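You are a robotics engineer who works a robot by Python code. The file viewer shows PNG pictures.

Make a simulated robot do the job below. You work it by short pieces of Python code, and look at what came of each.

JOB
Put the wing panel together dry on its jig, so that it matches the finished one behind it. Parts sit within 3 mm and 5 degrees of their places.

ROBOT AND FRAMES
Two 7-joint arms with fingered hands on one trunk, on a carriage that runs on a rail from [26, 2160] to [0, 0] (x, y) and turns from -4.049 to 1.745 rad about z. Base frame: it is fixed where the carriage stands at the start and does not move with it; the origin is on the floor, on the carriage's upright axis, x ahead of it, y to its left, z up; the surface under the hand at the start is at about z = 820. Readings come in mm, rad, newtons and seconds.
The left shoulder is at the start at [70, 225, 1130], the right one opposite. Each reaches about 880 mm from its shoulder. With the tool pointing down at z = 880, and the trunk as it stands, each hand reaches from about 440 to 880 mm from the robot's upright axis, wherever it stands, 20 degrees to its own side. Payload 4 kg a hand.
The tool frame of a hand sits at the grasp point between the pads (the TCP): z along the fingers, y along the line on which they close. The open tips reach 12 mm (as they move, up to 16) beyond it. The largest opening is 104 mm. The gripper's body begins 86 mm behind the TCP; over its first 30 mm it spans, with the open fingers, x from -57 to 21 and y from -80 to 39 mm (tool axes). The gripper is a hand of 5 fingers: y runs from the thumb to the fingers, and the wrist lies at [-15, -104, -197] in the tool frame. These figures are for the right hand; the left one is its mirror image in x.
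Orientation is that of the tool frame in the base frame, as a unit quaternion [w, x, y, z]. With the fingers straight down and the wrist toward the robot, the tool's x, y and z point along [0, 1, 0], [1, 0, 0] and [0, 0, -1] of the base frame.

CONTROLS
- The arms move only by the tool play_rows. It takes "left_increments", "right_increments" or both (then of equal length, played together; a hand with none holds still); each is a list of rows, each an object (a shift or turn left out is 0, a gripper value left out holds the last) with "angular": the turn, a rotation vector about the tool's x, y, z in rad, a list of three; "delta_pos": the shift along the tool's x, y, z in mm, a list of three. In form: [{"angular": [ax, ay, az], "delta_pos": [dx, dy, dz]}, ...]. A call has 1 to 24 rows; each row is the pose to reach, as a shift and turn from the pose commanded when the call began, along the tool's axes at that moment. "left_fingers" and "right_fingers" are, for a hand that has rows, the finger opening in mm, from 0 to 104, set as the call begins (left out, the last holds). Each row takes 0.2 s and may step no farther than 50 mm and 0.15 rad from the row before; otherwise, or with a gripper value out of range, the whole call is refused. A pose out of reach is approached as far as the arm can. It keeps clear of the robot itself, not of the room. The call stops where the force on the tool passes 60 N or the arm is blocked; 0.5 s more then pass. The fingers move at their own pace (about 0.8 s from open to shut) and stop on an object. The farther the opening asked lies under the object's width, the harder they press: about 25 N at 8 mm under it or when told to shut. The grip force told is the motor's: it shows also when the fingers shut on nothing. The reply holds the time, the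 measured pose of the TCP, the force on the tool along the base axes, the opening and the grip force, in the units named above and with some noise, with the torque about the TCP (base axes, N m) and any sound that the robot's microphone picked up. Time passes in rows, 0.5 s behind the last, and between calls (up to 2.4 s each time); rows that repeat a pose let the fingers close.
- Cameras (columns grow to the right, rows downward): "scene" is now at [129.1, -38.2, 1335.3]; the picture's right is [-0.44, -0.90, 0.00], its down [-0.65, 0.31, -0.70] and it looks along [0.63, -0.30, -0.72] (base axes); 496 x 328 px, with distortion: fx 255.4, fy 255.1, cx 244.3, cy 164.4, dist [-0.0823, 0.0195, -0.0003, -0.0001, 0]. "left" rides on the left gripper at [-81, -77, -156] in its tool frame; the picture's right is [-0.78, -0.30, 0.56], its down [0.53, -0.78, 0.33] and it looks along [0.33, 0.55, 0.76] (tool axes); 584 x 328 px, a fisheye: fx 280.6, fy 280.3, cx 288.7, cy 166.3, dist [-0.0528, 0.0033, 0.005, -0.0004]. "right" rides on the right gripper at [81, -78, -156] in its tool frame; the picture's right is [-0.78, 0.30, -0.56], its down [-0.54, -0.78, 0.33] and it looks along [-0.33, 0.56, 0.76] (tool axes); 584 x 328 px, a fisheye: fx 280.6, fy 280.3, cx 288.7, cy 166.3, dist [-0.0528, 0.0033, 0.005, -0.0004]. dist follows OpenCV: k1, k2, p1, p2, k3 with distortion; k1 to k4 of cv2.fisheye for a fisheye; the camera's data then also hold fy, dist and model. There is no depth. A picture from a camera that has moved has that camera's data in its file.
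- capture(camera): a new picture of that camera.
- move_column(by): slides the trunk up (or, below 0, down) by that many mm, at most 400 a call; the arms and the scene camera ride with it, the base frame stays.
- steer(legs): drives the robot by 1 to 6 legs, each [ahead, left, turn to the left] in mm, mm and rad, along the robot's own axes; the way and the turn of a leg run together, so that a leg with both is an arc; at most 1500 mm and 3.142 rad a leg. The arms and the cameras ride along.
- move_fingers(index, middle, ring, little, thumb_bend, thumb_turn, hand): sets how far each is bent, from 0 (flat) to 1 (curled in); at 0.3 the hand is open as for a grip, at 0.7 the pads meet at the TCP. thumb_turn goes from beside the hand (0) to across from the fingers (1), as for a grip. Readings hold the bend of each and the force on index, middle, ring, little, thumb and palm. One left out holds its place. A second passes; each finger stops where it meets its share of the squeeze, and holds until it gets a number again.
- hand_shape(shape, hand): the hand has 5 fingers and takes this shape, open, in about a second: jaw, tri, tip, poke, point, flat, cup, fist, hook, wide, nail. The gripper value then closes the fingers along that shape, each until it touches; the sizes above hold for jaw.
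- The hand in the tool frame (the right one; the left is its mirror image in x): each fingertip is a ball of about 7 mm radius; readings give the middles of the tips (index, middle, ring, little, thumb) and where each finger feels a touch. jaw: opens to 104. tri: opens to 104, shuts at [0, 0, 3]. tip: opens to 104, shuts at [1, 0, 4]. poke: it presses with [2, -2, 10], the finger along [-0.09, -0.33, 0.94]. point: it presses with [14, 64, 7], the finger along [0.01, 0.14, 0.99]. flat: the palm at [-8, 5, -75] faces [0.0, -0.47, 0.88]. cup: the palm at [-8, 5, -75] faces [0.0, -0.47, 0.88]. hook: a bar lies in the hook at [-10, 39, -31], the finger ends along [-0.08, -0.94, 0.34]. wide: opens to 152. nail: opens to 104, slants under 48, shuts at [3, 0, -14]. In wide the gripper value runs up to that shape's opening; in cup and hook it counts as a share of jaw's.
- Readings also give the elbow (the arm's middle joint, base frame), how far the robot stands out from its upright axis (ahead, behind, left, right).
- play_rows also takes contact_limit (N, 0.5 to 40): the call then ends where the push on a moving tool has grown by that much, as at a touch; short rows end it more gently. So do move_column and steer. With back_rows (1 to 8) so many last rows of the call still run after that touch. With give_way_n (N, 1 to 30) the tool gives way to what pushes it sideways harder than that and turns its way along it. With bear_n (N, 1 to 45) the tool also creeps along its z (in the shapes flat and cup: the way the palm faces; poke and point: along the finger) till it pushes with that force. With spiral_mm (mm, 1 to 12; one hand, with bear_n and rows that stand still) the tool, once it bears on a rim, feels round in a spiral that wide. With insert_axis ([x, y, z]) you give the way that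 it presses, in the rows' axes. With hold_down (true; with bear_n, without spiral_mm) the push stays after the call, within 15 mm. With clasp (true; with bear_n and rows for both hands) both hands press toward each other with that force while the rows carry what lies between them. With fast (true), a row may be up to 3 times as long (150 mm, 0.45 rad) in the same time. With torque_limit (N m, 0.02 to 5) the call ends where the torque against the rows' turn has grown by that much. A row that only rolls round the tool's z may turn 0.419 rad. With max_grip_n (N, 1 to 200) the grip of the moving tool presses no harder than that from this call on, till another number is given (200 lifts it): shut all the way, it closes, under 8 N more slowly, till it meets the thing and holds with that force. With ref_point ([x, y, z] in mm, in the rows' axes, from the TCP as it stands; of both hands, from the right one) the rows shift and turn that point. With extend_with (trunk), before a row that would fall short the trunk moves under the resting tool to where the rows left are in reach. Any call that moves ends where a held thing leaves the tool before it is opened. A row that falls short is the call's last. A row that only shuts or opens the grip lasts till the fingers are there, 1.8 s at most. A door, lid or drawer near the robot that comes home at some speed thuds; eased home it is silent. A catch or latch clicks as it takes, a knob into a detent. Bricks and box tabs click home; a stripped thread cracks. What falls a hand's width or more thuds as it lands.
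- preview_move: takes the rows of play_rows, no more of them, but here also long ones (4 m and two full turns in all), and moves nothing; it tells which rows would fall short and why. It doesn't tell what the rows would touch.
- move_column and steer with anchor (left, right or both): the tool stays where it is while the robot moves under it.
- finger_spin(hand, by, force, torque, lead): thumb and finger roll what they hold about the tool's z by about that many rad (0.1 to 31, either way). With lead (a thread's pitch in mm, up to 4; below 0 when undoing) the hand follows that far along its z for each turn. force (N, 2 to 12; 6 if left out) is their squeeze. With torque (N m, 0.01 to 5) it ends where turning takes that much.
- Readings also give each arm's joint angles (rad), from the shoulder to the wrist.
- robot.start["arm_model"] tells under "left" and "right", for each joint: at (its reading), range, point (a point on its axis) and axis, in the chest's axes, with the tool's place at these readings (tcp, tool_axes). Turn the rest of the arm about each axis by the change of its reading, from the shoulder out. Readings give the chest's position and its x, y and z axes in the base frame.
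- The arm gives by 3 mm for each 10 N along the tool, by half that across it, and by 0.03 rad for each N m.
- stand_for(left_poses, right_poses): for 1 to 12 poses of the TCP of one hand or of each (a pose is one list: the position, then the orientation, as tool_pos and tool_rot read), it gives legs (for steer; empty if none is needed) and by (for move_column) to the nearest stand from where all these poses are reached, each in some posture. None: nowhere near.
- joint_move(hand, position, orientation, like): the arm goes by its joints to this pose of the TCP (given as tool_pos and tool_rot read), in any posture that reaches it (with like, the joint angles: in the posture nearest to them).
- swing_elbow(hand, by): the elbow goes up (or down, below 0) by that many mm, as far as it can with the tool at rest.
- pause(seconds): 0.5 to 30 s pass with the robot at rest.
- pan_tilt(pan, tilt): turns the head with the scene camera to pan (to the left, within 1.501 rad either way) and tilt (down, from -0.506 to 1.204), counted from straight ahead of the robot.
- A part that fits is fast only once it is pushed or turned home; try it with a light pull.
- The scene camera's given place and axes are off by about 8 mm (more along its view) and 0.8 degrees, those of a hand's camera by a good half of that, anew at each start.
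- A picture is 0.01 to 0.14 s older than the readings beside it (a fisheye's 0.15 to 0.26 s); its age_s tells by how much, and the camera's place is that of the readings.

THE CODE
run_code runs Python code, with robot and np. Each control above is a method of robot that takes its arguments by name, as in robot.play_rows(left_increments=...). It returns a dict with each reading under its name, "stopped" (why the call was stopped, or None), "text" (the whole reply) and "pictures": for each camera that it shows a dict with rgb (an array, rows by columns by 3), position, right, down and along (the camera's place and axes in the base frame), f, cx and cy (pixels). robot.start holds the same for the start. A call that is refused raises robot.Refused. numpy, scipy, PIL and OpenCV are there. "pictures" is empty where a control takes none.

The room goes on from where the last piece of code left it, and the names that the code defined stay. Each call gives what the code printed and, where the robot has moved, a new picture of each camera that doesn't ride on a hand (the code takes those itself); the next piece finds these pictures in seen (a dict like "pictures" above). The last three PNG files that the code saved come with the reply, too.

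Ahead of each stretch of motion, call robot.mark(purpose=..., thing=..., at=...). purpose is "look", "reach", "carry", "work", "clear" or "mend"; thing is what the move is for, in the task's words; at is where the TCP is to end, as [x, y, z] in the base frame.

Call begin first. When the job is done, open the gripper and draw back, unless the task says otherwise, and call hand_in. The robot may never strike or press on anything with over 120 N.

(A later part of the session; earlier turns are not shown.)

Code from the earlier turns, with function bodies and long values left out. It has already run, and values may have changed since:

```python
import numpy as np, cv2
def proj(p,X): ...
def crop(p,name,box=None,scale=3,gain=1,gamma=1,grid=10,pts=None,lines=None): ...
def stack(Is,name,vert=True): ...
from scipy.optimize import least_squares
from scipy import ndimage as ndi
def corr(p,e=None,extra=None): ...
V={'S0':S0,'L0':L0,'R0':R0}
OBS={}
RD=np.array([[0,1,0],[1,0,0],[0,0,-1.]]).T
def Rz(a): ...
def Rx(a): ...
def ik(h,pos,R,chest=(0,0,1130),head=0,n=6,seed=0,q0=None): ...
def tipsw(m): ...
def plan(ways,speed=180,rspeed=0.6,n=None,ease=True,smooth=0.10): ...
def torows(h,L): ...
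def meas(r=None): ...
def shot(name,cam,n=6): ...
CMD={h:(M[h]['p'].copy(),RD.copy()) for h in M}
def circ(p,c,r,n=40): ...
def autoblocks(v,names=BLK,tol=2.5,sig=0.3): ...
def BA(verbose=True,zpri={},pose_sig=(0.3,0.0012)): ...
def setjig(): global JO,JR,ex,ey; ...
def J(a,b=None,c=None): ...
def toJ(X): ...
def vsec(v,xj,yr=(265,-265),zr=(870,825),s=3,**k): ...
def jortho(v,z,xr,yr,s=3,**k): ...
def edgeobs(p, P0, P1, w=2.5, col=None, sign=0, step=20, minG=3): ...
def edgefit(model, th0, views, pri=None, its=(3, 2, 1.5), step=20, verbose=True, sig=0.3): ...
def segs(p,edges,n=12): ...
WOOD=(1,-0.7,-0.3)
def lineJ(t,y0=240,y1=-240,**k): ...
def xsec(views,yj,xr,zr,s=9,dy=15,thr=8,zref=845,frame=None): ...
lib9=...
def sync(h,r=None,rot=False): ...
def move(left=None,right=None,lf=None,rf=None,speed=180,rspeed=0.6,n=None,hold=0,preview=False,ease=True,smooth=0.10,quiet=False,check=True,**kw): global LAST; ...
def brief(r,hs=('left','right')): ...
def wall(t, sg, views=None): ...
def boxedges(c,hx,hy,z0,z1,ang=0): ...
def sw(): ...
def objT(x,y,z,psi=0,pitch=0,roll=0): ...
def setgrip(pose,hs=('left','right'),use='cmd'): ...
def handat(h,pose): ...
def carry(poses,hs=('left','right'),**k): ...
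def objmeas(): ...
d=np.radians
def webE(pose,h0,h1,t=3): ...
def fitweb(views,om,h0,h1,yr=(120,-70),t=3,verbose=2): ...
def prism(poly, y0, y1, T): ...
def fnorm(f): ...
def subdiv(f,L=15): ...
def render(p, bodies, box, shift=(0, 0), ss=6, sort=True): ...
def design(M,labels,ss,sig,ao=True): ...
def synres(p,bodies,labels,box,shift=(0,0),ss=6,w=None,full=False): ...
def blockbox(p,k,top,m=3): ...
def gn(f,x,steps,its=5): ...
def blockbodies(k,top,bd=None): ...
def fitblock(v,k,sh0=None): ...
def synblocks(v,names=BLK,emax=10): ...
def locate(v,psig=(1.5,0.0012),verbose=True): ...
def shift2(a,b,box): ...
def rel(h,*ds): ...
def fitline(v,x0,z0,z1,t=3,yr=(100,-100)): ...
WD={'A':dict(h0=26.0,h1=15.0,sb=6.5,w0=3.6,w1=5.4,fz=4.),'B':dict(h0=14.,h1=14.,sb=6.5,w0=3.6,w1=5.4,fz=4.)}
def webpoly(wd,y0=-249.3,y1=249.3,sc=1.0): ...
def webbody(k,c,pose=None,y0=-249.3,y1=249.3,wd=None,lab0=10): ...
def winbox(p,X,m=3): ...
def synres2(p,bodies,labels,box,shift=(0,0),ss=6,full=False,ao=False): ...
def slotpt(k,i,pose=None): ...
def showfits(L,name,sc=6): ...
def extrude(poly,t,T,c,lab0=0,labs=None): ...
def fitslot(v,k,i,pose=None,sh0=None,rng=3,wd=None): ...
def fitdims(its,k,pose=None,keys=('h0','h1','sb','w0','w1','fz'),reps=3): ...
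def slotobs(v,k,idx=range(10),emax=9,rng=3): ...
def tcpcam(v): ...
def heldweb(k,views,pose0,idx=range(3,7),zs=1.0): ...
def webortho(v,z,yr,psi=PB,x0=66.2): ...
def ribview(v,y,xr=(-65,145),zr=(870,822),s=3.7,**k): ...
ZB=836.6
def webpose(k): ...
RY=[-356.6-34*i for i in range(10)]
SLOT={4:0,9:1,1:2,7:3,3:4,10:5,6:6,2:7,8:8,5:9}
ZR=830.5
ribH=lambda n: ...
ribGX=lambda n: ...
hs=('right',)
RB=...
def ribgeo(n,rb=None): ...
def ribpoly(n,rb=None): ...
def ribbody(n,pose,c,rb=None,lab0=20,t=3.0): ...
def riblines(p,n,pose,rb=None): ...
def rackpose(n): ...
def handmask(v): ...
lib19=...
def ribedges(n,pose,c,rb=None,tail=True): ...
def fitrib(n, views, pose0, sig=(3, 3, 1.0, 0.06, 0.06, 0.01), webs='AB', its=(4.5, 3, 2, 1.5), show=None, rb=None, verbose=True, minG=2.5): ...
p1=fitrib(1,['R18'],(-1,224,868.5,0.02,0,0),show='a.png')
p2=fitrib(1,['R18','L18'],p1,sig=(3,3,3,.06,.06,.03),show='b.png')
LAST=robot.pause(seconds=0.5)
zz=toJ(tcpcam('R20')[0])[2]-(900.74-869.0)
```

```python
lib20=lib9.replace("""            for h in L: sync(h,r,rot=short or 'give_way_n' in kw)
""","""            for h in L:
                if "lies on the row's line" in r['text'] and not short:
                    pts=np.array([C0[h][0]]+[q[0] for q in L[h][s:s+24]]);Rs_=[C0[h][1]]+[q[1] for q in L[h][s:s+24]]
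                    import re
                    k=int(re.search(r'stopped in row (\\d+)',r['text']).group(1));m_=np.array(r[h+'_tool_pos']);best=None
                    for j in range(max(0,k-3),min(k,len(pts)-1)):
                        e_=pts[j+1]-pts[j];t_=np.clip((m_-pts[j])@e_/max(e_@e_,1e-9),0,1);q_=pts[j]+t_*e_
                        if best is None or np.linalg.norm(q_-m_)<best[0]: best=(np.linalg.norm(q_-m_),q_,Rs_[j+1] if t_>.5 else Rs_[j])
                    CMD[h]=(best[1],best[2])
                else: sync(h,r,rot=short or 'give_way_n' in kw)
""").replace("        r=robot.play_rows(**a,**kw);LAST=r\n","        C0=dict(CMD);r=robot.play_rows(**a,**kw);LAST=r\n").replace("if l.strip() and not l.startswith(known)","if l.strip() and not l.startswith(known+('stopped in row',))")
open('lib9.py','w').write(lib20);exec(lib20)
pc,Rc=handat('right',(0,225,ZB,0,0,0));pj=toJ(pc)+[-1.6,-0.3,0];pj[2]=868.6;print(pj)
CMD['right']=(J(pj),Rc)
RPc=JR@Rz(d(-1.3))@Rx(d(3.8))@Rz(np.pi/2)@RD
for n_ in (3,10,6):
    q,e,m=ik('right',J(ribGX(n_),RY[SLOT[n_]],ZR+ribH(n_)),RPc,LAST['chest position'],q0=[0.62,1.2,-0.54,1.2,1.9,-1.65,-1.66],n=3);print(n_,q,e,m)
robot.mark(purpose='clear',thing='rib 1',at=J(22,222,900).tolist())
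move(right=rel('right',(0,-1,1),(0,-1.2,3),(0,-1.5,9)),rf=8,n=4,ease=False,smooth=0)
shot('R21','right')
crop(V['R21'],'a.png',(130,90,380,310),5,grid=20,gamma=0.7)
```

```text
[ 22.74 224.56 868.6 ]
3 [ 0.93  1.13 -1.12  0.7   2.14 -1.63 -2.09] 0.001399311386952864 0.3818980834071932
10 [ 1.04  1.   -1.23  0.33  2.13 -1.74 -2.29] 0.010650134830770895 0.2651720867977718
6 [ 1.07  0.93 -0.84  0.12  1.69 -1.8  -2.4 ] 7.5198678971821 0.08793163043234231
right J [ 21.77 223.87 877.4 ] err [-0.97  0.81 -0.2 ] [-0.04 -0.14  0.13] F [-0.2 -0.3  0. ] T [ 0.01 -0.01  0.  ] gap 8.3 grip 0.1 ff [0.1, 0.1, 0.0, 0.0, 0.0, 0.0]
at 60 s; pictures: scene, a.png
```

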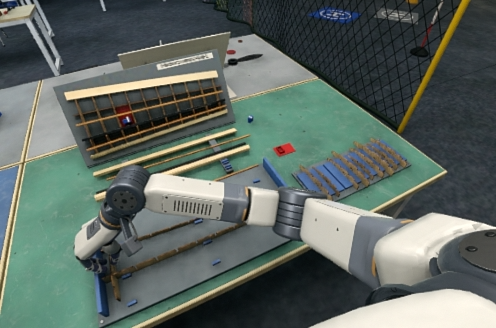

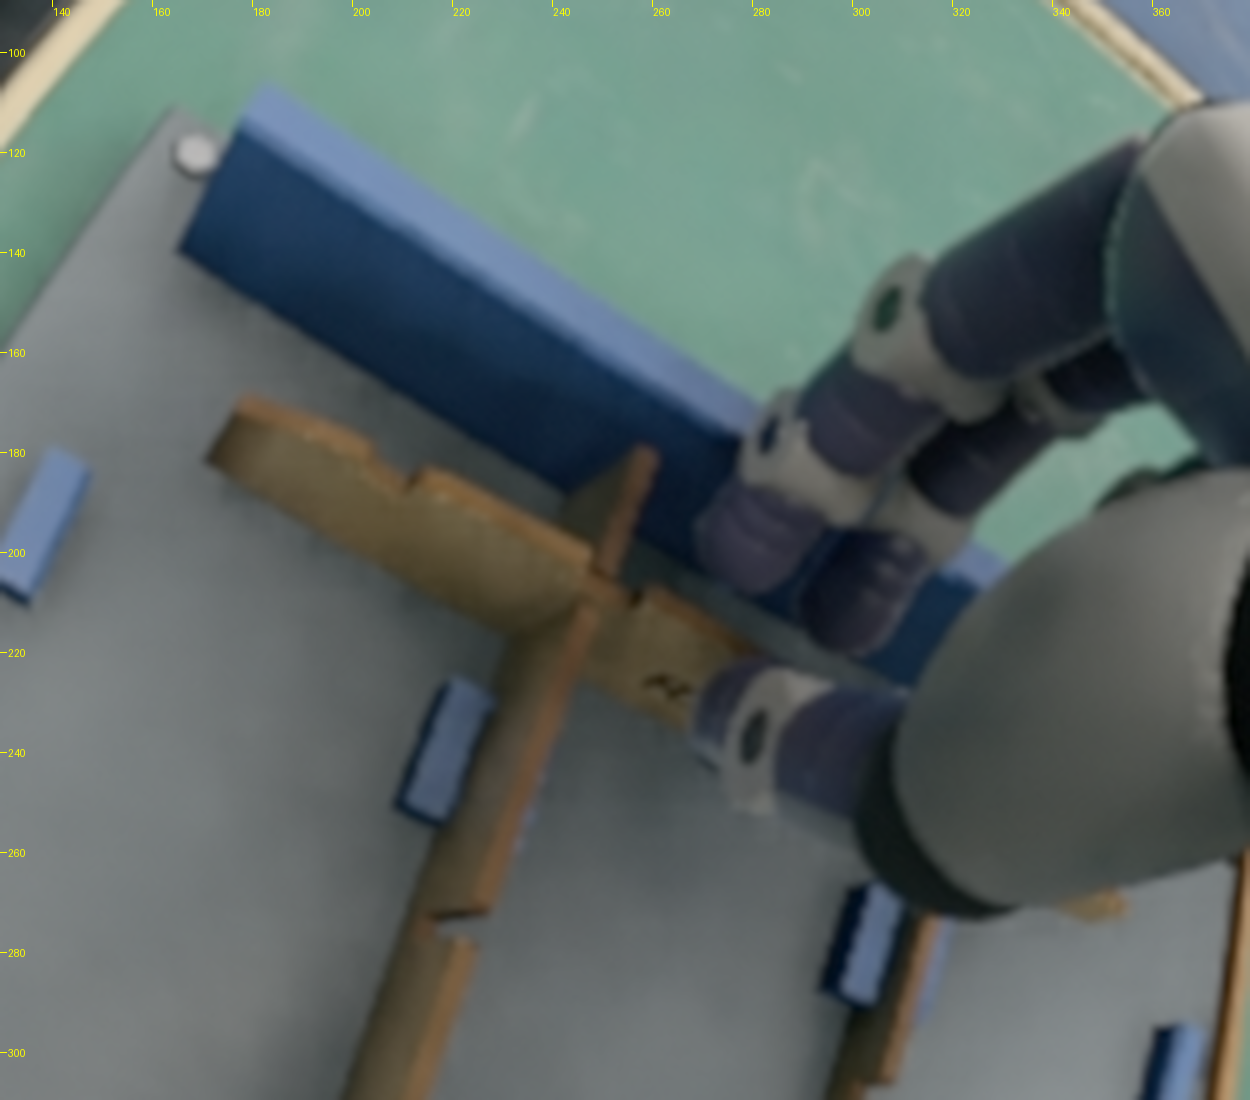

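```python
lib21=lib19.replace("def ribedges(n,pose,c,rb=None,tail=True):","def ribedges(n,pose,c,rb=None,tail=True):").replace(
"    add((g['xn']+2,s,0),(-7,s,0),-1,tag='bn');add((5,s,0),(g['xw']-8,s,0),-1,tag='bm');add((g['xw']+6,s,0),(g['xt']-1,s,0),-1,step=5,tag='bt')\n",
"""    if pose[1]<-300 and pose[2]<ZR+4:
        add((g['xn']+2,s,0),(-28,s,0),-1,tag='bn');add((-22,s*1.2,6),(-4,s*1.2,6),-1,tag='bm');add((5,s*1.2,6),(g['xw']-5,s*1.2,6),-1,tag='bt')
    else:
        add((g['xn']+2,s,0),(-7,s,0),-1,tag='bn');add((5,s,0),(g['xw']-8,s,0),-1,tag='bm');add((g['xw']+6,s,0),(g['xt']-1,s,0),-1,step=5,tag='bt')
""")
open('lib19.py','w').write(lib21);exec(lib21)
lib22=r'''
ST={}
def gripz(n): return ZR+ribH(n)-0.5
def reach_rib(n,Rh,via=None,dy=0.4):
    tgt=np.array([ribGX(n)+1,RY[SLOT[n]]+dy,gripz(n)]);robot.mark(purpose='reach',thing='rib %d'%n,at=J(tgt).tolist())
    c=toJ(CMD['right'][0]);R0_=CMD['right'][1]
    if via is None: via=[(J(c[0],c[1]-4,max(c[2],890)),R0_),(J(c[0],c[1]-45,900),R0_),(J(tgt[0],tgt[1]+50,898),Rh)]
    move(right=via+[(J(tgt+[0,0,17]),Rh)],rf=12,speed=210,hold=2)
    v='Rh%d'%n;shot(v,'right');V[v]['xmask']=np.zeros((328,584),bool);V[v]['xmask'][175:255,258:]=True
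    ps=fitrib(n,[v],rackpose(n),sig=(3,3,0.3,0.004,0.02,0.003),webs='',show='a.png');t=toJ(tcpcam(v)[0])
    off=np.array([ps[0]-1.8,ps[1]-RY[SLOT[n]],0])+(toJ(CMD['right'][0])-t)*[1,1,0]
    print('tcp',t,'suggested shift',off);ST['off']=off;ST['tgt']=tgt
def grab_rib(n,Rh,k=0.6):
    tgt=ST['tgt']+k*ST['off']
    move(right=[(J(tgt+[0,0,12]),Rh),(J(tgt),Rh)],speed=25,contact_limit=3,ease=False,smooth=0)
    if LAST['stopped']: return False
    move(right=[CMD['right']],rf=0,max_grip_n=10,n=2)
    shot('Rg%d'%n,'right');return True
'''
open('lib22.py','w').write(lib22);exec(lib22)
reach_rib(3,RPc)
```

```text
right J [  21.3  -490.41  875.3 ] err [-3.26  1.79 -1.86] [ 0.21 -0.17  0.14] F [0.5 0.1 0.1] T [0.01 0.01 0.01] gap 12.9 grip 0.0 ff [0.0, 0.1, 0.0, 0.0, 0.1, 0.1]
rib 3 ['Rh3'] xyz [   1.77 -492.73  830.49] yaw,roll,pitch deg [ 0.06  0.17 -0.02] sd [0.17 0.18 0.3 ] [0.17 0.5  0.17]
    Rbn:[0.1, -0.1, -0.2] Rbm:[0.2, 0.3, 0.1] Rbt:[-0.0, -0.1] Rtn:[-0.4, -0.2] Rt1:[0.1] Rt2:[0.1] Rnose:[-0.1, 0.1]
tcp [  21.07 -490.73  876.3 ] suggested shift [ 3.46 -1.6   0.  ]
at 64 s; pictures: scene, a.png
```

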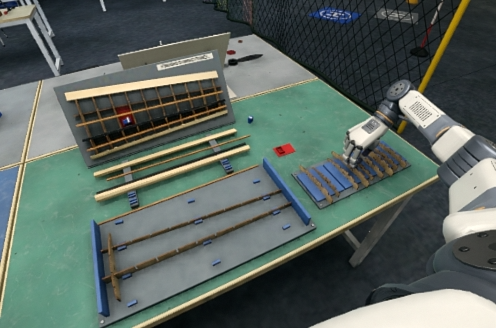

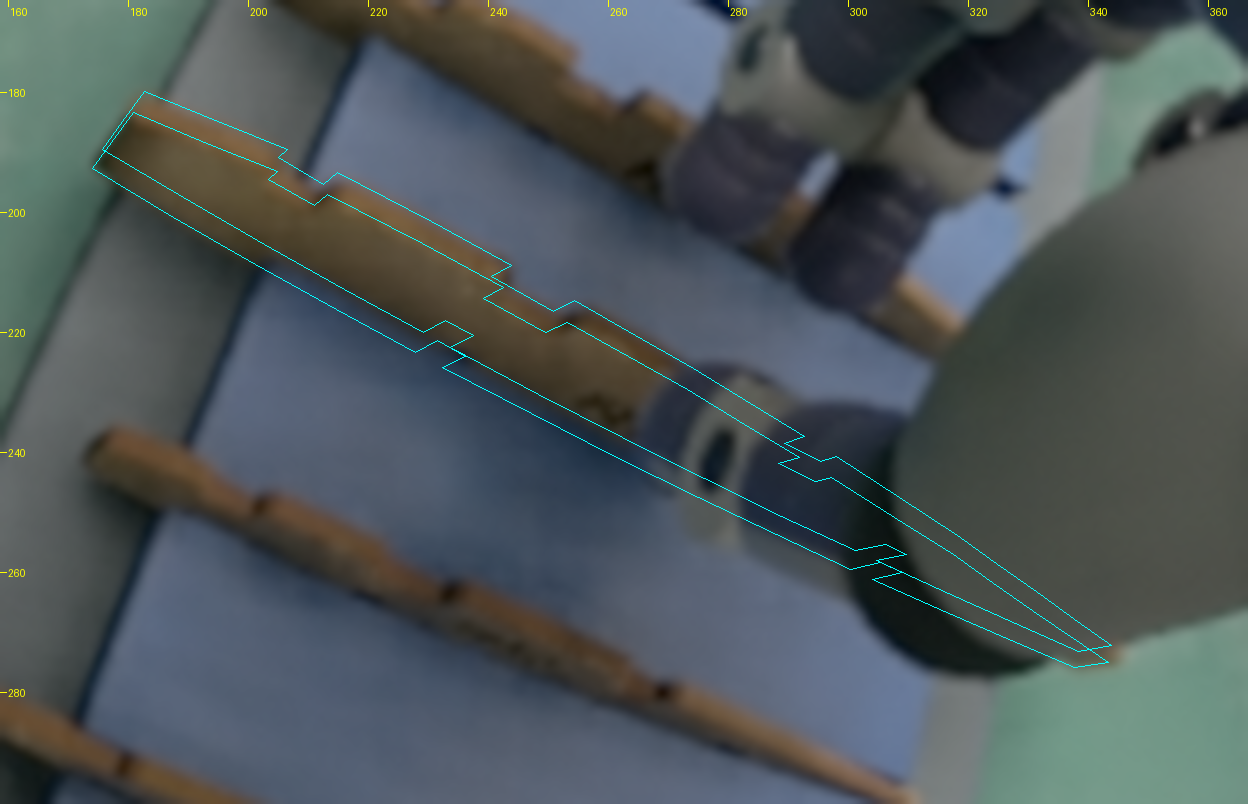

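```python
lib23=r'''
ribY=lambda n:225-50*(n-1)
def webtop(n): return ZB+(WD['A']['h0']+WD['A']['h1'])/2+(WD['A']['h0']-WD['A']['h1'])*ribY(n)/500
PLACED=[1]
def look_jig(v,n,zguess,show='a.png',pose0=None):
    shot(v,'right');i=n-1
    free=[j for j in range(max(0,i-2),min(10,i+3)) if j!=i and (j+1) not in PLACED and (j>i if ST.get('side',1)>0 else j<i or j>i)]
    slotobs(v,'A',free);slotobs(v,'B',free,emax=6);synblocks(v,['F0','F1','F2','T0','T1','T2'],emax=7)
    for key in [k for k in OBS if k[0]==v and k[1] in ST.get('skip',[])]: OBS.pop(key)
    locate(v);t=toJ(tcpcam(v)[0]);z=t[2]-ST['hz'] if zguess is None else zguess
    ps=fitrib(n,[v],pose0 if pose0 is not None else (t[0]-ST['hx'],t[1]-0.4,z,0,0,0),show=show);print('tcp',t,'cmd',toJ(CMD['right'][0]))
    return ps,t
def carry_rib(n,via=None,xb=0.0):
    v='Rg%d'%n;ps=fitrib(n,[v],rackpose(n),sig=(3,3,1.5,0.01,0.05,0.003),webs='');t=toJ(tcpcam(v)[0]);c=toJ(CMD['right'][0])
    ST['hx']=t[0]-ps[0];ST['hz']=(t[2]+c[2]+toJ(meas()['right']['p'])[2])/3-ZR;print('in hand',ST['hx'],ST['hz'],'tcp',t,'cmd',c)
    setgrip((c[0]-ST['hx'],c[1]-0.4,c[2]-ST['hz']),hs);y0=c[1]-0.4;x0=c[0]-ST['hx'];Y=ribY(n)
    robot.mark(purpose='carry',thing='rib %d'%n,at=handat('right',(0,Y,ZB))[0].tolist())
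    if via is None: via=[(x0,y0,866),(x0,y0+25,884),(0,min(-235,Y-8),884)]+([(0,Y-25,880)] if Y>-200 else [])
    carry(via+[(xb,Y,webtop(n)+4)],hs,speed=200,hold=2)
    ps,t=look_jig('Rj%d'%n,n,None);ST['ps']=ps;ST['t']=t
def seat_rib(n,k=0.6,dx=0,dy=0):
    ps,t=ST['ps'],ST['t'];err=(t-toJ(CMD['right'][0]))*[1,1,0];Y=ribY(n)
    q=np.array(ps);q[:3]-=(1-k)*err;setgrip(tuple(q),hs);print('arm error',err)
    carry([(dx,Y+dy,webtop(n)+2,0,0,0),(dx,Y+dy,ZB-2,0,0,0)],hs,speed=20,rspeed=0.12,contact_limit=4,ease=False,smooth=0.02)
    return check_rib(n)
def check_rib(n):
    global LAST
    LAST=robot.pause(seconds=0.5);brief(LAST,hs);ST['k']=ST.get('k',0)+1
    ps,t=look_jig('Rs%d_%d'%(n,ST['k']),n,None,show='b.png');ST['ps2']=ps;ST['t2']=t;return ps
def release_rib(n,dy=0,rf=9):
    robot.mark(purpose='clear',thing='rib %d'%n,at=(CMD['right'][0]+[0,0,25]).tolist())
    move(right=rel('right',(0,dy,1)),rf=rf,n=1,quiet=True);PLACED.append(n)
'''
open('lib23.py','w').write(lib23);exec(lib23)
if grab_rib(3,RPc): carry_rib(3)
```

```text
right J [  24.72 -491.86  859.6 ] err [-1.91  1.3  -0.56] [0.1  0.06 0.26] F [-0.4  0.2 -0.9] T [ 0.01 -0.01 -0.04] gap 12.9 grip 0.2 ff [0.1, 0.1, 0.0, 0.1, 0.1, 0.0]
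right J [  24.62 -491.96  859.7 ] err [-2.01  1.2  -0.46] [0.1  0.06 0.26] F [ 0.  -0.8  0.6] T [0.   0.   0.01] gap 0.0 grip 10.5 ff [4.6, 5.4, 0.1, 0.1, 10.1, 0.0]
rib 3 ['Rg3'] xyz [   2.57 -493.64  830.54] yaw,roll,pitch deg [-0.7  -0.    0.01] sd [0.18 0.68 1.45] [0.24 0.63 0.17]
    Rbn:[0.1, 0.2, 0.2] Rbm:[-0.3, -0.1, -0.3] Rbt:[-0.0, 0.1] Rtn:[-0.3, -0.1] Rt1:[0.3] Rt2:[0.4] Rnose:[-0.2, 0.2]
in hand 22.448448855863102 29.02191248929796 tcp [  25.02 -492.88  858.71] cmd [  26.63 -493.16  860.16]
right J [ 19.31 127.43 894.9 ] err [-3.14  2.03  1.31] [0.1  0.06 0.26] F [-0.4  0.5  0.2] T [0.01 0.   0.  ] gap 0.0 grip 9.7 ff [4.8, 5.3, 0.1, 0.0, 10.0, 0.0]
Rj3 A [(3, [-1.9, 1.2], 3.6, '')]
Rj3 B [(3, [-1.1, 1.0], 2.7, '')]
Rj3 [('F0', [-0.3, -0.4], 3.7, 0.92, ''), ('T0', [4.8, -5.2], 4.6, 0.0, 'X')]
Rj3 cam [ 0.98  1.17 -0.68] [-0.05 -0.04  0.13] tcp shift [ 0.89  1.22 -0.71] res [ 0.3 -0.3  0.2  0.1 -0.6  0.1]
rib 3 ['Rj3'] xyz [ -1.29 128.92 864.76] yaw,roll,pitch deg [-3.24  1.2  -0.18] sd [0.18 0.48 0.97] [0.27 0.75 0.53]
    Rbn:[0.2, 0.2, 0.1, -0.1, -0.0] Rbm:[-0.1, -0.2, -0.1] Rbt:[-0.1, -0.1, 0.3] Rtn:[-0.3, 0.1] Rtt:[0.4] Rnose:[0.0, 0.0]
tcp [ 21.3  128.43 893.5 ] cmd [ 22.45 125.4  893.59]
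at 71 s; pictures: scene, a.png
```

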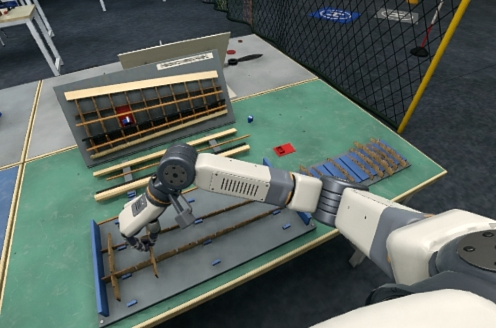

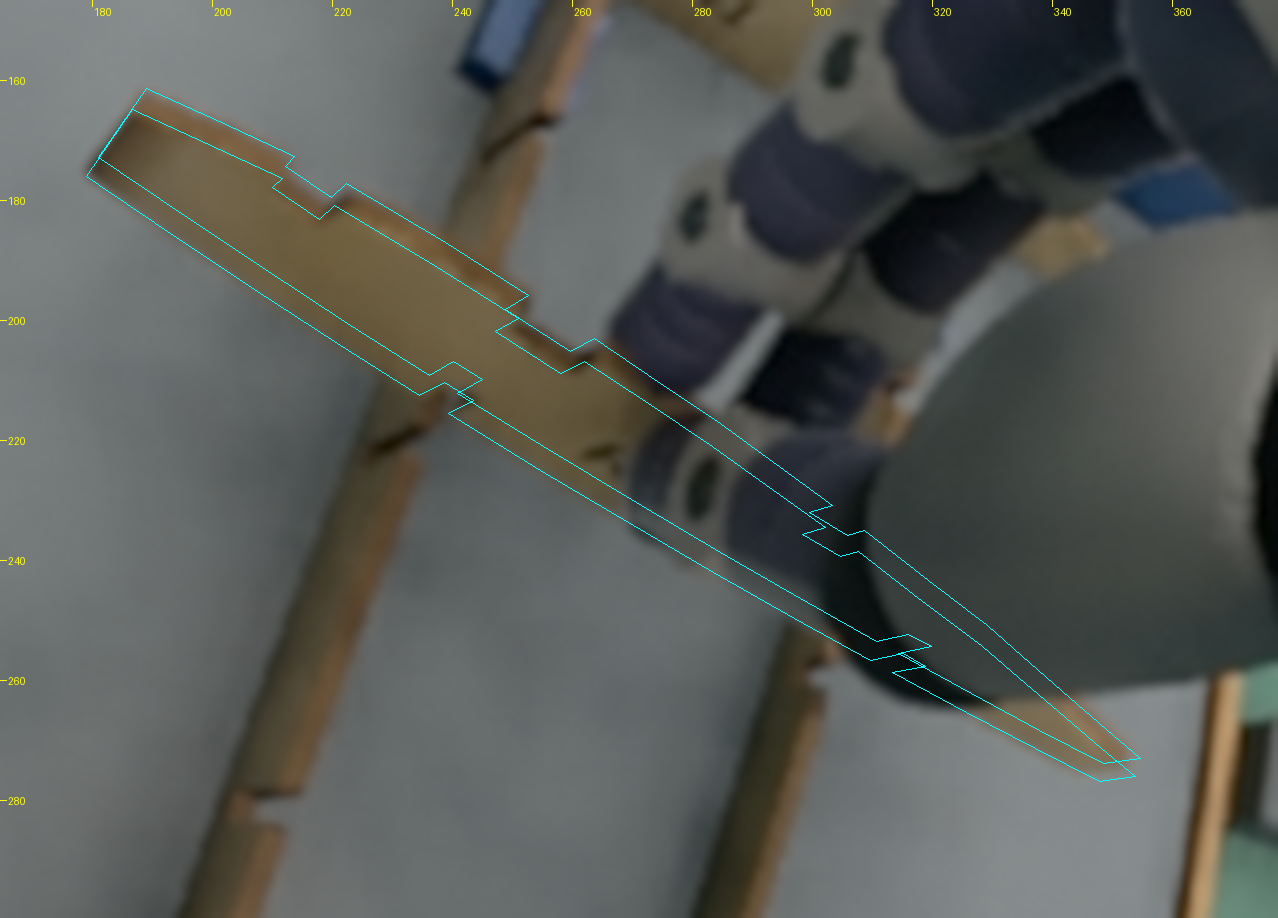

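```python
ps,t=look_jig('Rj3b',3,None)
crop(V['Rj3b'],'b.png',None,2.5,gamma=0.8,grid=40)
print(ST['ps'],ST['t'],ST['hx'],ST['hz'], toJ(meas()['right']['p']))
shot('S20','scene'); crop(V['S20'],'c.png',None,2.5,gamma=0.8,grid=40)
```

```text
Rj3b A [(3, [-1.8, 1.2], 3.6, '')]
Rj3b B [(3, [-1.1, 1.0], 2.7, '')]
Rj3b [('F0', [-0.3, -0.4], 3.6, 0.89, ''), ('T0', [4.8, -5.3], 4.6, 0.0, 'X')]
Rj3b cam [ 0.98  1.14 -0.71] [-0.05 -0.04  0.13] tcp shift [ 0.89  1.19 -0.74] res [ 0.4 -0.3  0.2  0.1 -0.6  0.1]
rib 3 ['Rj3b'] xyz [ -1.27 128.94 864.7 ] yaw,roll,pitch deg [-3.19  1.27 -0.14] sd [0.18 0.47 0.97] [0.28 0.76 0.52]
    Rbn:[0.2, 0.1, 0.1, -0.1, -0.1] Rbm:[-0.1, -0.1, -0.1] Rbt:[-0.2, 0.3] Rtn:[-0.3, 0.1] Rtt:[0.3] Rnose:[0.0, -0.0]
tcp [ 21.3  128.4  893.47] cmd [ 22.45 125.4  893.59]
[ -1.29 128.92 864.76  -0.06   0.02  -0.  ] [ 21.3  128.43 893.5 ] 22.448448855863102 29.02191248929796 [ 19.31 127.43 894.9 ]
at 71 s; pictures: a.png, b.png, c.png
```

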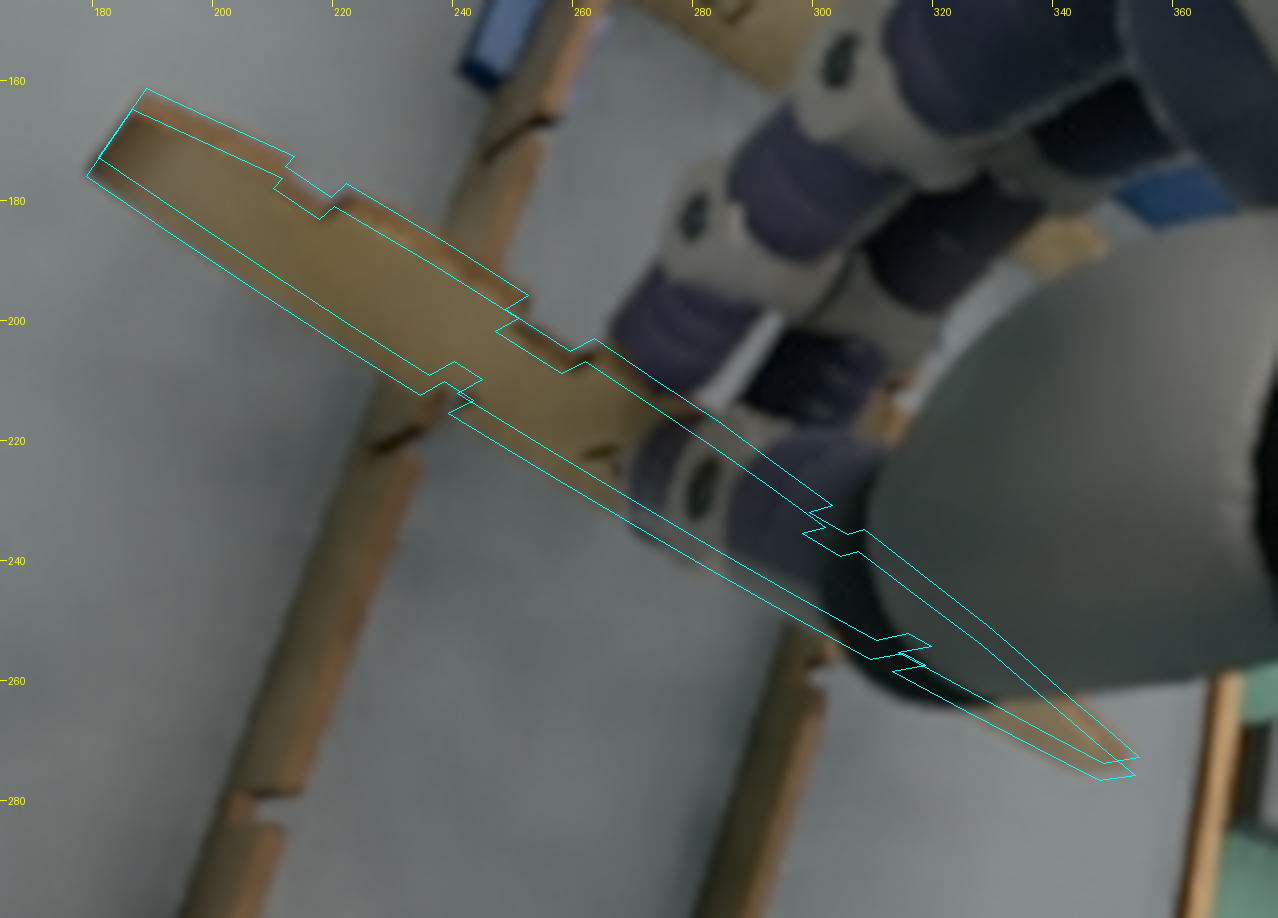

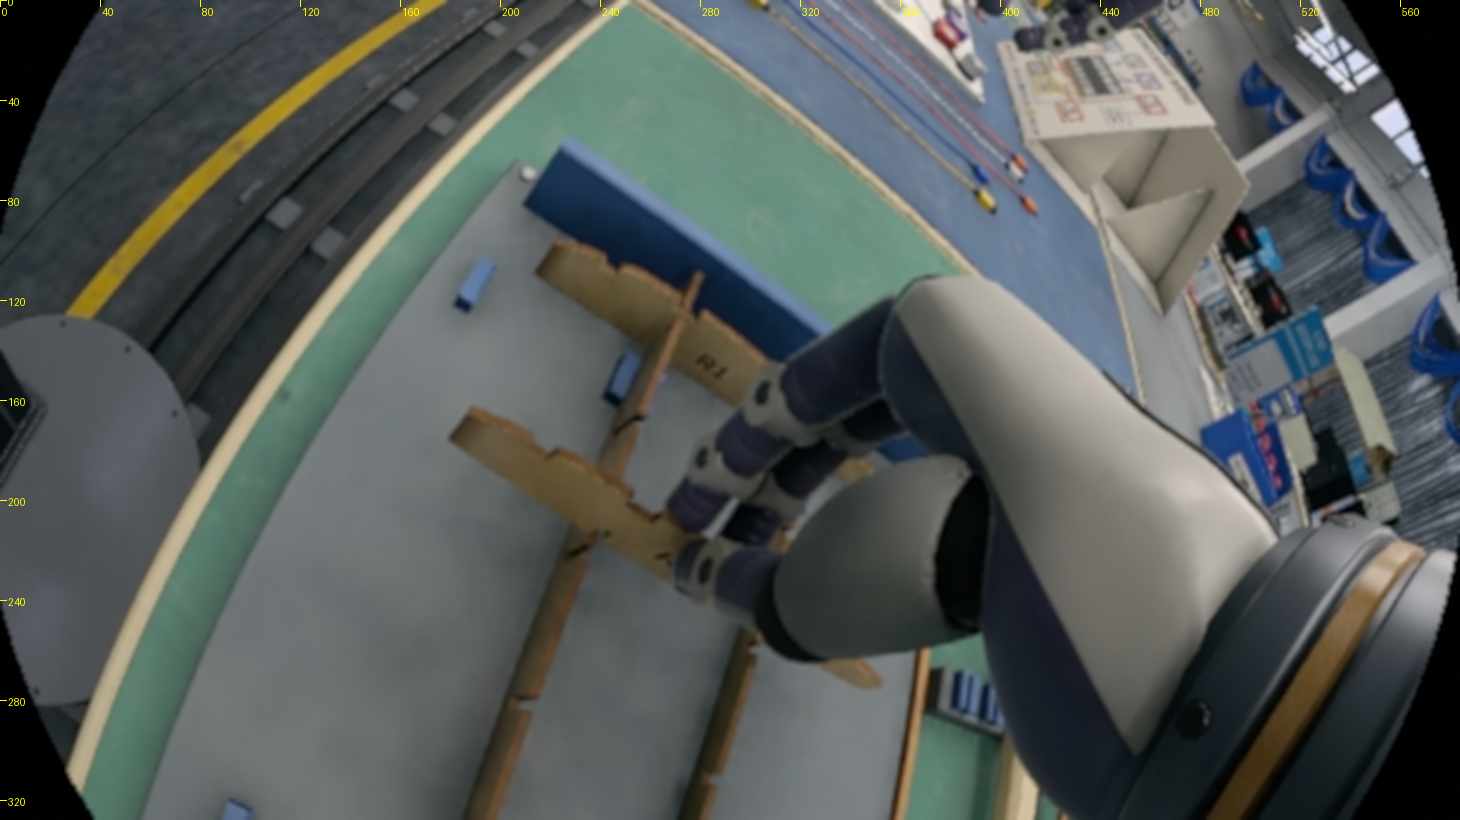

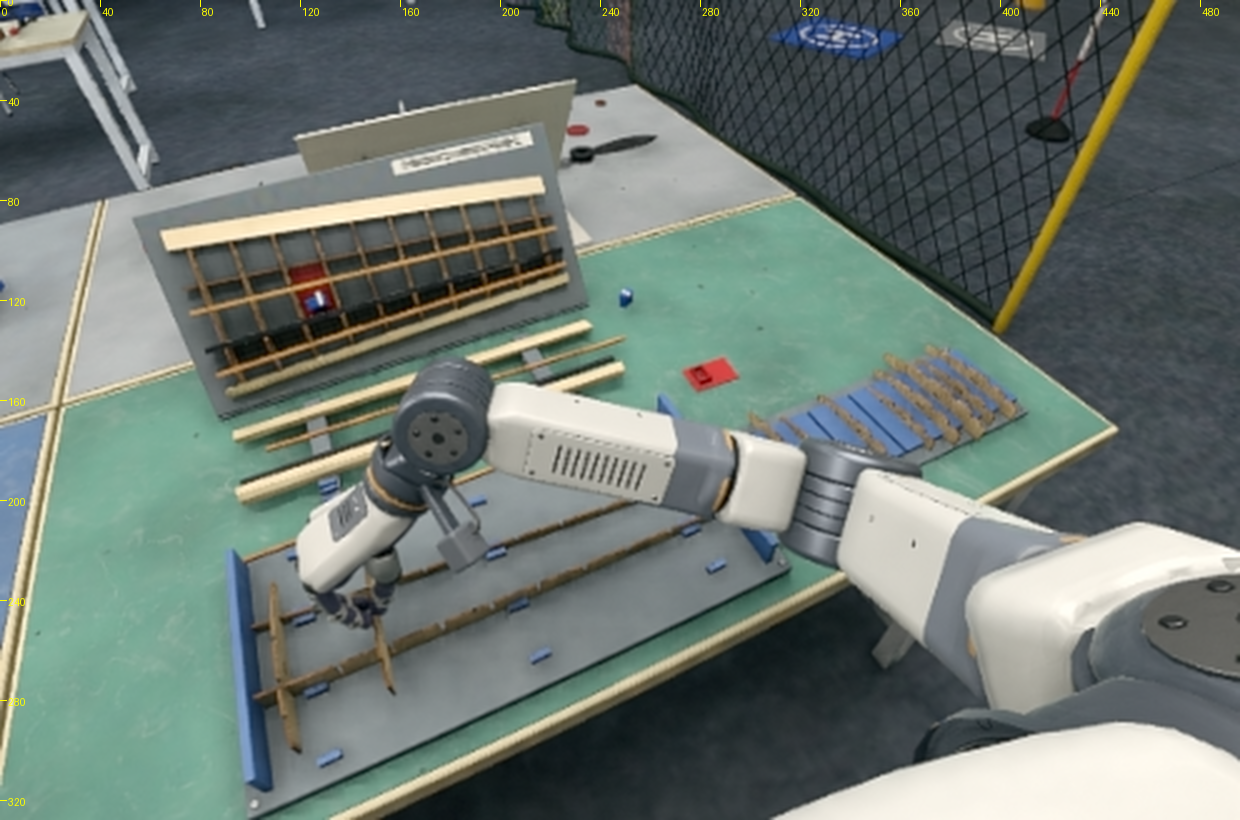

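```python
ps=seat_rib(3,k=0.8)
```

```text
arm error [-1.15  3.03 -0.  ]
right J [ 21.24 125.15 867.1 ] err [-2.48  1.12  3.72] [ 0.15 -0.24 -0.23] F [-0.1 -0.5  3.4] T [-0.03  0.03  0.01] gap 0.0 grip 10.1 ff [4.9, 5.5, 0.0, 0.1, 10.8, 0.1]
right J [ 21.24 125.25 867.  ] err [-2.48  1.22  3.62] [ 0.15 -0.35 -0.24] F [-0.9 -0.8  3.8] T [ 0.04 -0.04 -0.01] gap 0.0 grip 10.1 ff [4.9, 5.5, 0.1, 0.1, 10.9, 0.1]
Rs3_1 A [(3, [-2.4, 1.7], 4.2, '')]
Rs3_1 B [(3, [-2.0, 1.2], 2.9, '')]
Rs3_1 [('F0', [-0.9, 1.2], 4.2, 0.89, ''), ('T0', [1.5, -7.4], 7.6, 0.0, 'X')]
Rs3_1 cam [0.44 1.23 1.07] [-0.04 -0.03  0.1 ] tcp shift [0.37 1.25 1.05] res [ 0.4 -0.3  0.1  0.2 -0.4  0. ]
rib 3 ['Rs3_1'] xyz [  0.42 124.99 836.07] yaw,roll,pitch deg [-0.17 -0.41 -0.16] sd [0.2  0.46 0.99] [0.28 0.64 0.57]
    Rbn:[0.0, 0.0, 0.1, 0.0, 0.0, 0.0] Rbm:[-0.3] Rbt:[0.1, -0.0] Rtn:[-0.4, -0.1] Rt1:[0.4] Rnose:[-0.2, 0.2]
tcp [ 23.03 125.79 865.11] cmd [ 23.72 124.03 863.38]
at 74 s; pictures: scene, b.png
```

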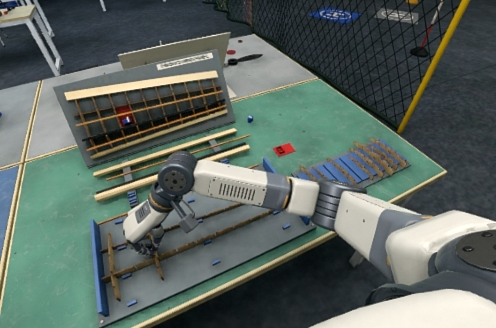

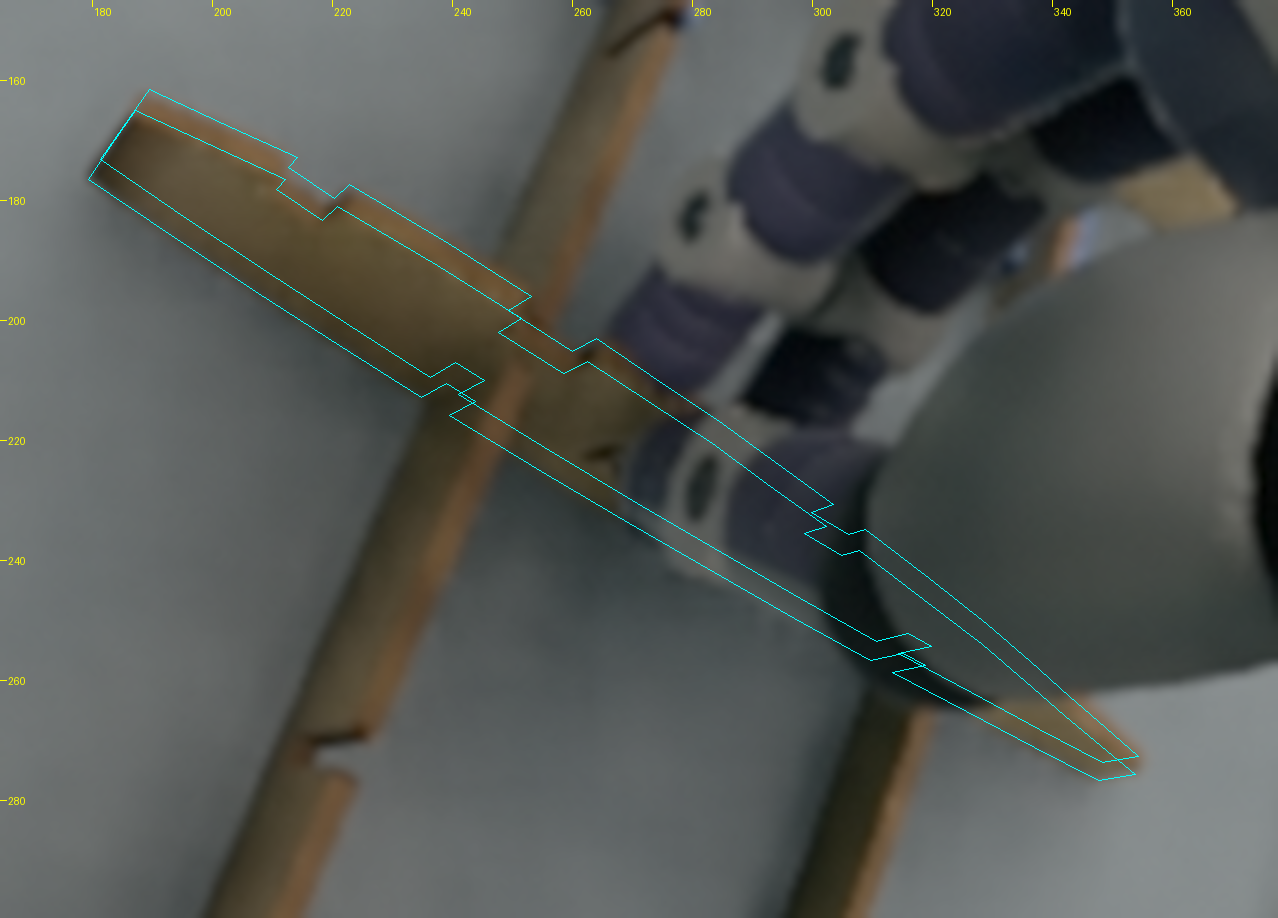

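```python
release_rib(3,0,9)
reach_rib(4,RPc)
```

```text
right J [  21.6  -354.19  876.6 ] err [-2.23  2.01  0.61] [ 0.21 -0.04 -0.2 ] F [ 0.9 -0.4 -0.8] T [0.01 0.01 0.01] gap 13.1 grip 0.0 ff [0.0, 0.0, 0.0, 0.1, 0.0, 0.1]
rib 4 ['Rh4'] xyz [   1.21 -357.68  830.49] yaw,roll,pitch deg [ 0.17  0.59 -0.04] sd [0.17 0.18 0.3 ] [0.19 0.52 0.17]
    Rbn:[0.0, -0.1, -0.1] Rbm:[0.1, 0.1, 0.0] Rbt:[0.1, 0.0] Rtn:[-0.5, -0.3] Rt1:[0.0] Rt2:[0.1] Rnose:[-0.1, 0.1]
tcp [  20.85 -354.91  875.22] suggested shift [ 2.39 -2.37  0.  ]
at 79 s; pictures: scene, a.png
```

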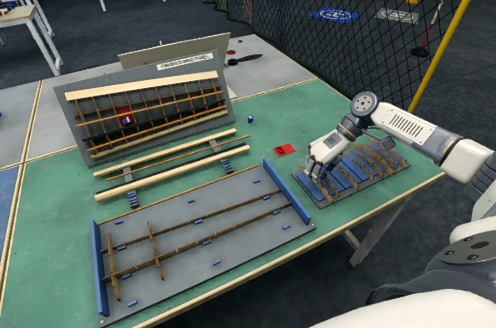

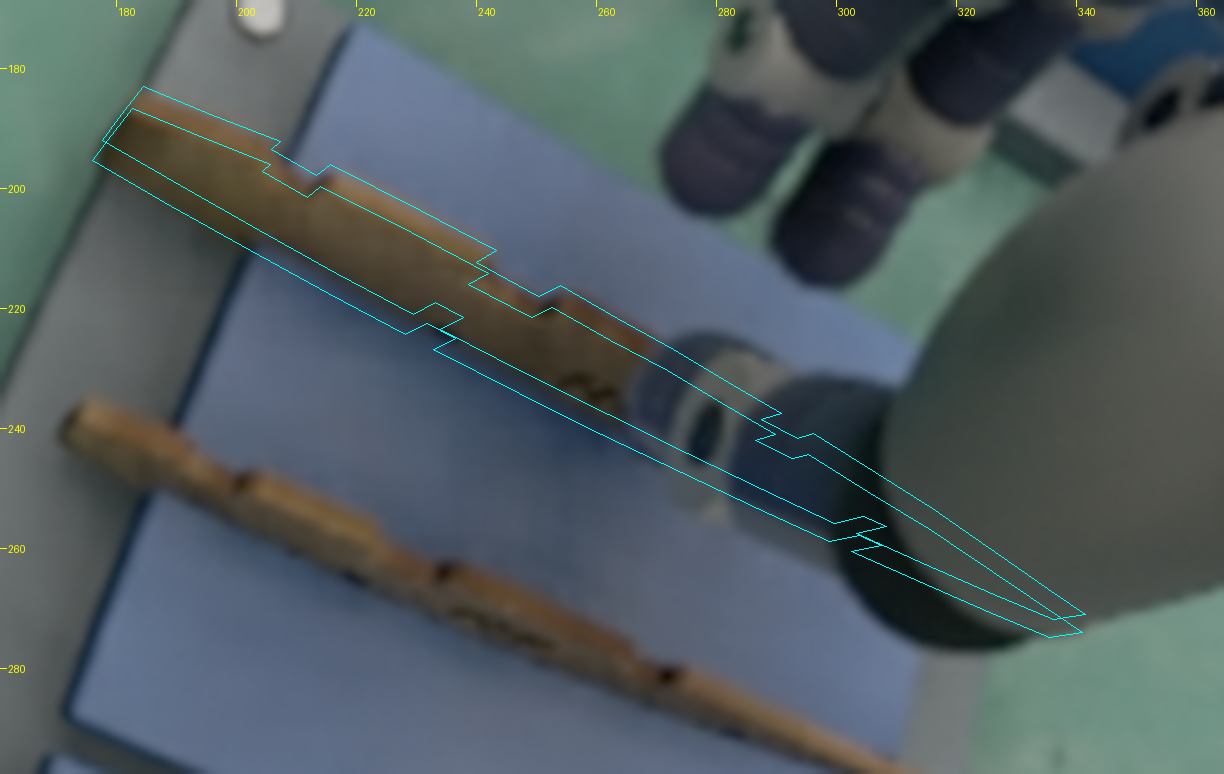

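```python
if grab_rib(4,RPc): carry_rib(4)
```

```text
right J [  23.62 -355.46  858.7 ] err [-1.65  2.16 -0.29] [ 0.21 -0.04 -0.2 ] F [-0.2  0.1  0. ] T [-0.01 -0.01  0.03] gap 13.1 grip 0.1 ff [0.0, 0.0, 0.0, 0.0, 0.0, 0.0]
right J [  23.52 -355.46  858.9 ] err [-1.75  2.16 -0.09] [ 0.21 -0.04 -0.2 ] F [ 0.6 -0.4  0.3] T [-0.02  0.02  0.04] gap 0.1 grip 10.0 ff [3.1, 5.7, 0.0, 0.0, 8.7, 0.1]
rib 4 ['Rg4'] xyz [   2.52 -356.68  830.65] yaw,roll,pitch deg [-0.93  0.54  0.01] sd [0.2  0.68 1.46] [0.26 0.69 0.17]
    Rbn:[0.2, 0.3, 0.2] Rbm:[-0.3, -0.5, -0.2] Rbt:[-0.1, 0.2] Rtn:[-0.5, -0.1] Rt1:[0.4] Rt2:[0.5] Rnose:[-0.2, 0.2]
in hand 21.243439386967257 28.336711703465426 tcp [  23.77 -356.07  858.62] cmd [  25.27 -357.62  858.99]
right J [ 18.85  74.61 891.6 ] err [-2.4  -0.79 -0.11] [ 0.1  -0.04 -0.2 ] F [0.  0.8 0.1] T [ 0.05 -0.01  0.01] gap 0.1 grip 10.4 ff [4.6, 4.6, 0.1, 0.0, 9.1, 0.0]
Rj4 A [(4, [-2.6, -0.1], 3.2, '')]
Rj4 B [(4, [-1.9, -0.2], 2.6, '')]
Rj4 [('F0', [-0.9, -0.7], 3.9, 0.89, ''), ('F1', [-1.0, -1.8], 2.5, 0.98, ''), ('T0', [6.1, 5.4], 9.9, 0.0, 'X')]
Rj4 cam [ 1.27 -0.08  0.77] [-0.07 -0.03  0.08] tcp shift [ 1.22 -0.13  0.71] res [ 0.6 -0.9  0.  -0.3 -0.   0.2 -0.6  0.5]
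rib 4 ['Rj4'] xyz [ -1.17  75.32 863.63] yaw,roll,pitch deg [-4.45  0.03 -0.49] sd [0.21 0.51 1.05] [0.33 0.8  0.66]
    Rbn:[0.1, 0.1, 0.0, -0.0, -0.0] Rbm:[-0.1, -0.1] Rbt:[-0.0, -0.0, -0.1] Rtn:[-0.3, 0.1] Rtt:[1.1] Rnose:[-0.1, 0.2]
tcp [ 19.99  75.47 891.46] cmd [ 21.24  75.4  891.71]
at 85 s; pictures: scene, a.png
```

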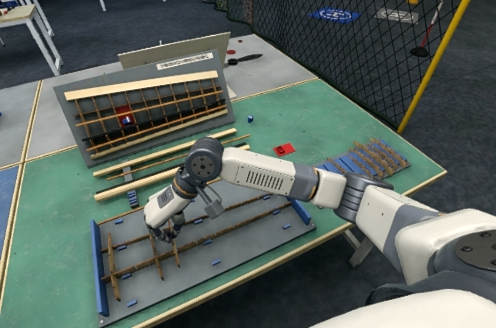

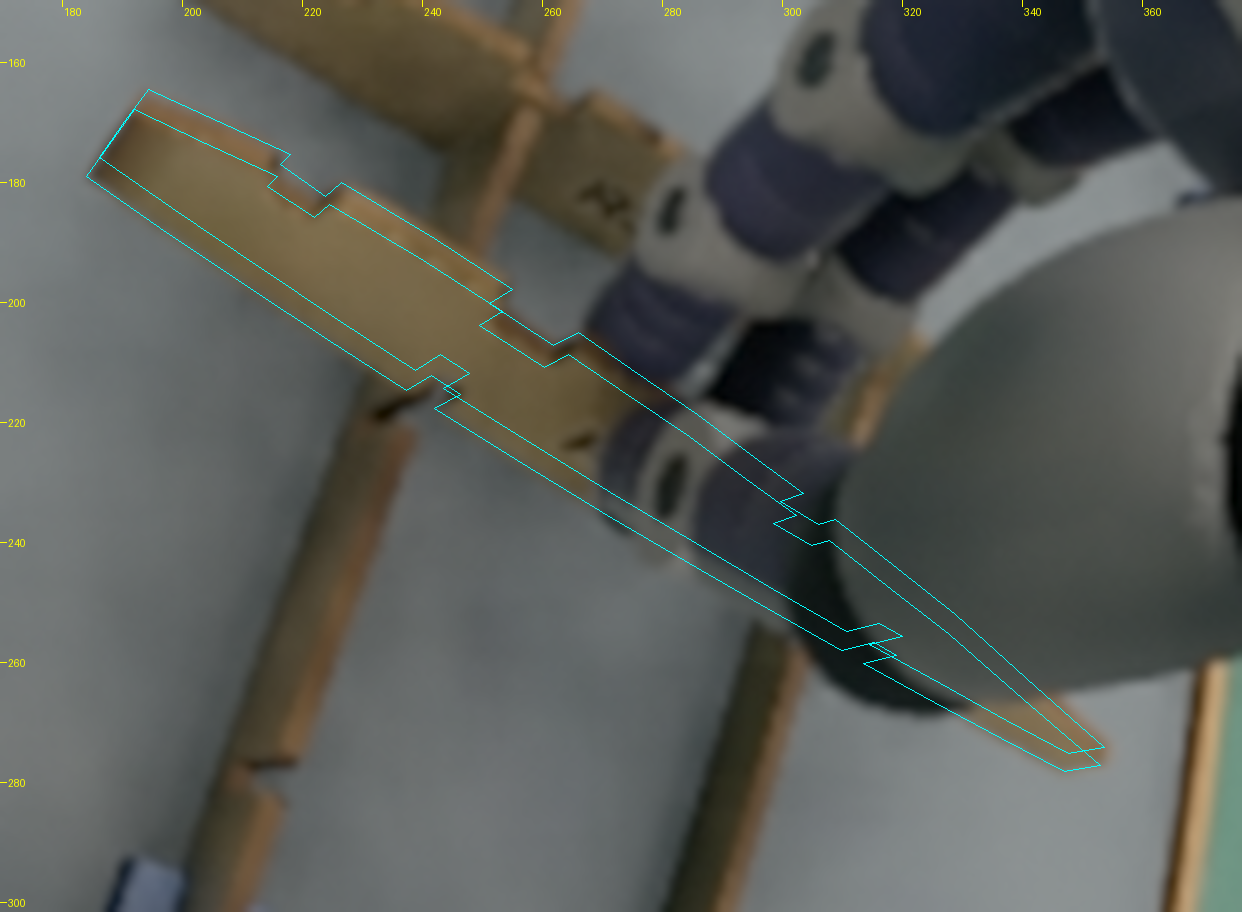

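```python
ps=seat_rib(4,k=0.8)
```

```text
arm error [-1.26  0.07 -0.  ]
STOPPED: stopped in row 10 (right hand): the force on the tool changed by as much as was asked; the commanded pose now lies on the row's line, as far along as the tool got
right J [ 19.71  76.93 866.6 ] err [-2.61  0.1   0.  ] [ 0.01 -0.22 -0.05] F [-0.6 -0.1  1.1] T [-0.01  0.02  0.02] gap 0.1 grip 9.8 ff [4.4, 5.4, 0.0, 0.0, 9.8, 0.0]
right J [ 20.12  76.83 866.8 ] err [-2.21  0.    0.2 ] [ 0.01 -0.22 -0.05] F [-1.8 -0.5  0.8] T [ 0.03 -0.01  0.  ] gap 0.1 grip 9.9 ff [4.2, 5.4, 0.0, 0.0, 9.8, 0.0]
Rs4_2 A [(4, [0.4, 0.1], 3.5, '')]
Rs4_2 B [(4, [-0.4, 1.5], 3.6, '')]
Rs4_2 [('F0', [0.1, 0.1], 4.8, 0.83, ''), ('F1', [0.3, 1.3], 2.6, 0.97, ''), ('T0', [-5.1, 1.1], 14.5, 0.0, 'X')]
Rs4_2 cam [-0.49  0.63  0.01] [-0.04 -0.04 -0.01] tcp shift [-0.38  0.52 -0.  ] res [-0.2  0.9  0.5 -0.7 -0.   0.2 -0.1 -0.2]
rib 4 ['Rs4_2'] xyz [ -0.25  75.97 839.34] yaw,roll,pitch deg [ 1.78 -0.39 -0.28] sd [0.28 0.48 0.99] [0.32 0.72 0.61]
    Rbn:[0.1, 0.1, 0.1, 0.0, 0.0, -0.1] Rbm:[-0.2] Rbt:[0.1] Rtn:[-0.5, -0.2] Rt1:[0.6] Rnose:[-0.4, 0.5]
tcp [ 21.06  77.55 867.75] cmd [ 22.32  76.83 866.6 ]
at 88 s; pictures: scene, b.png
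```

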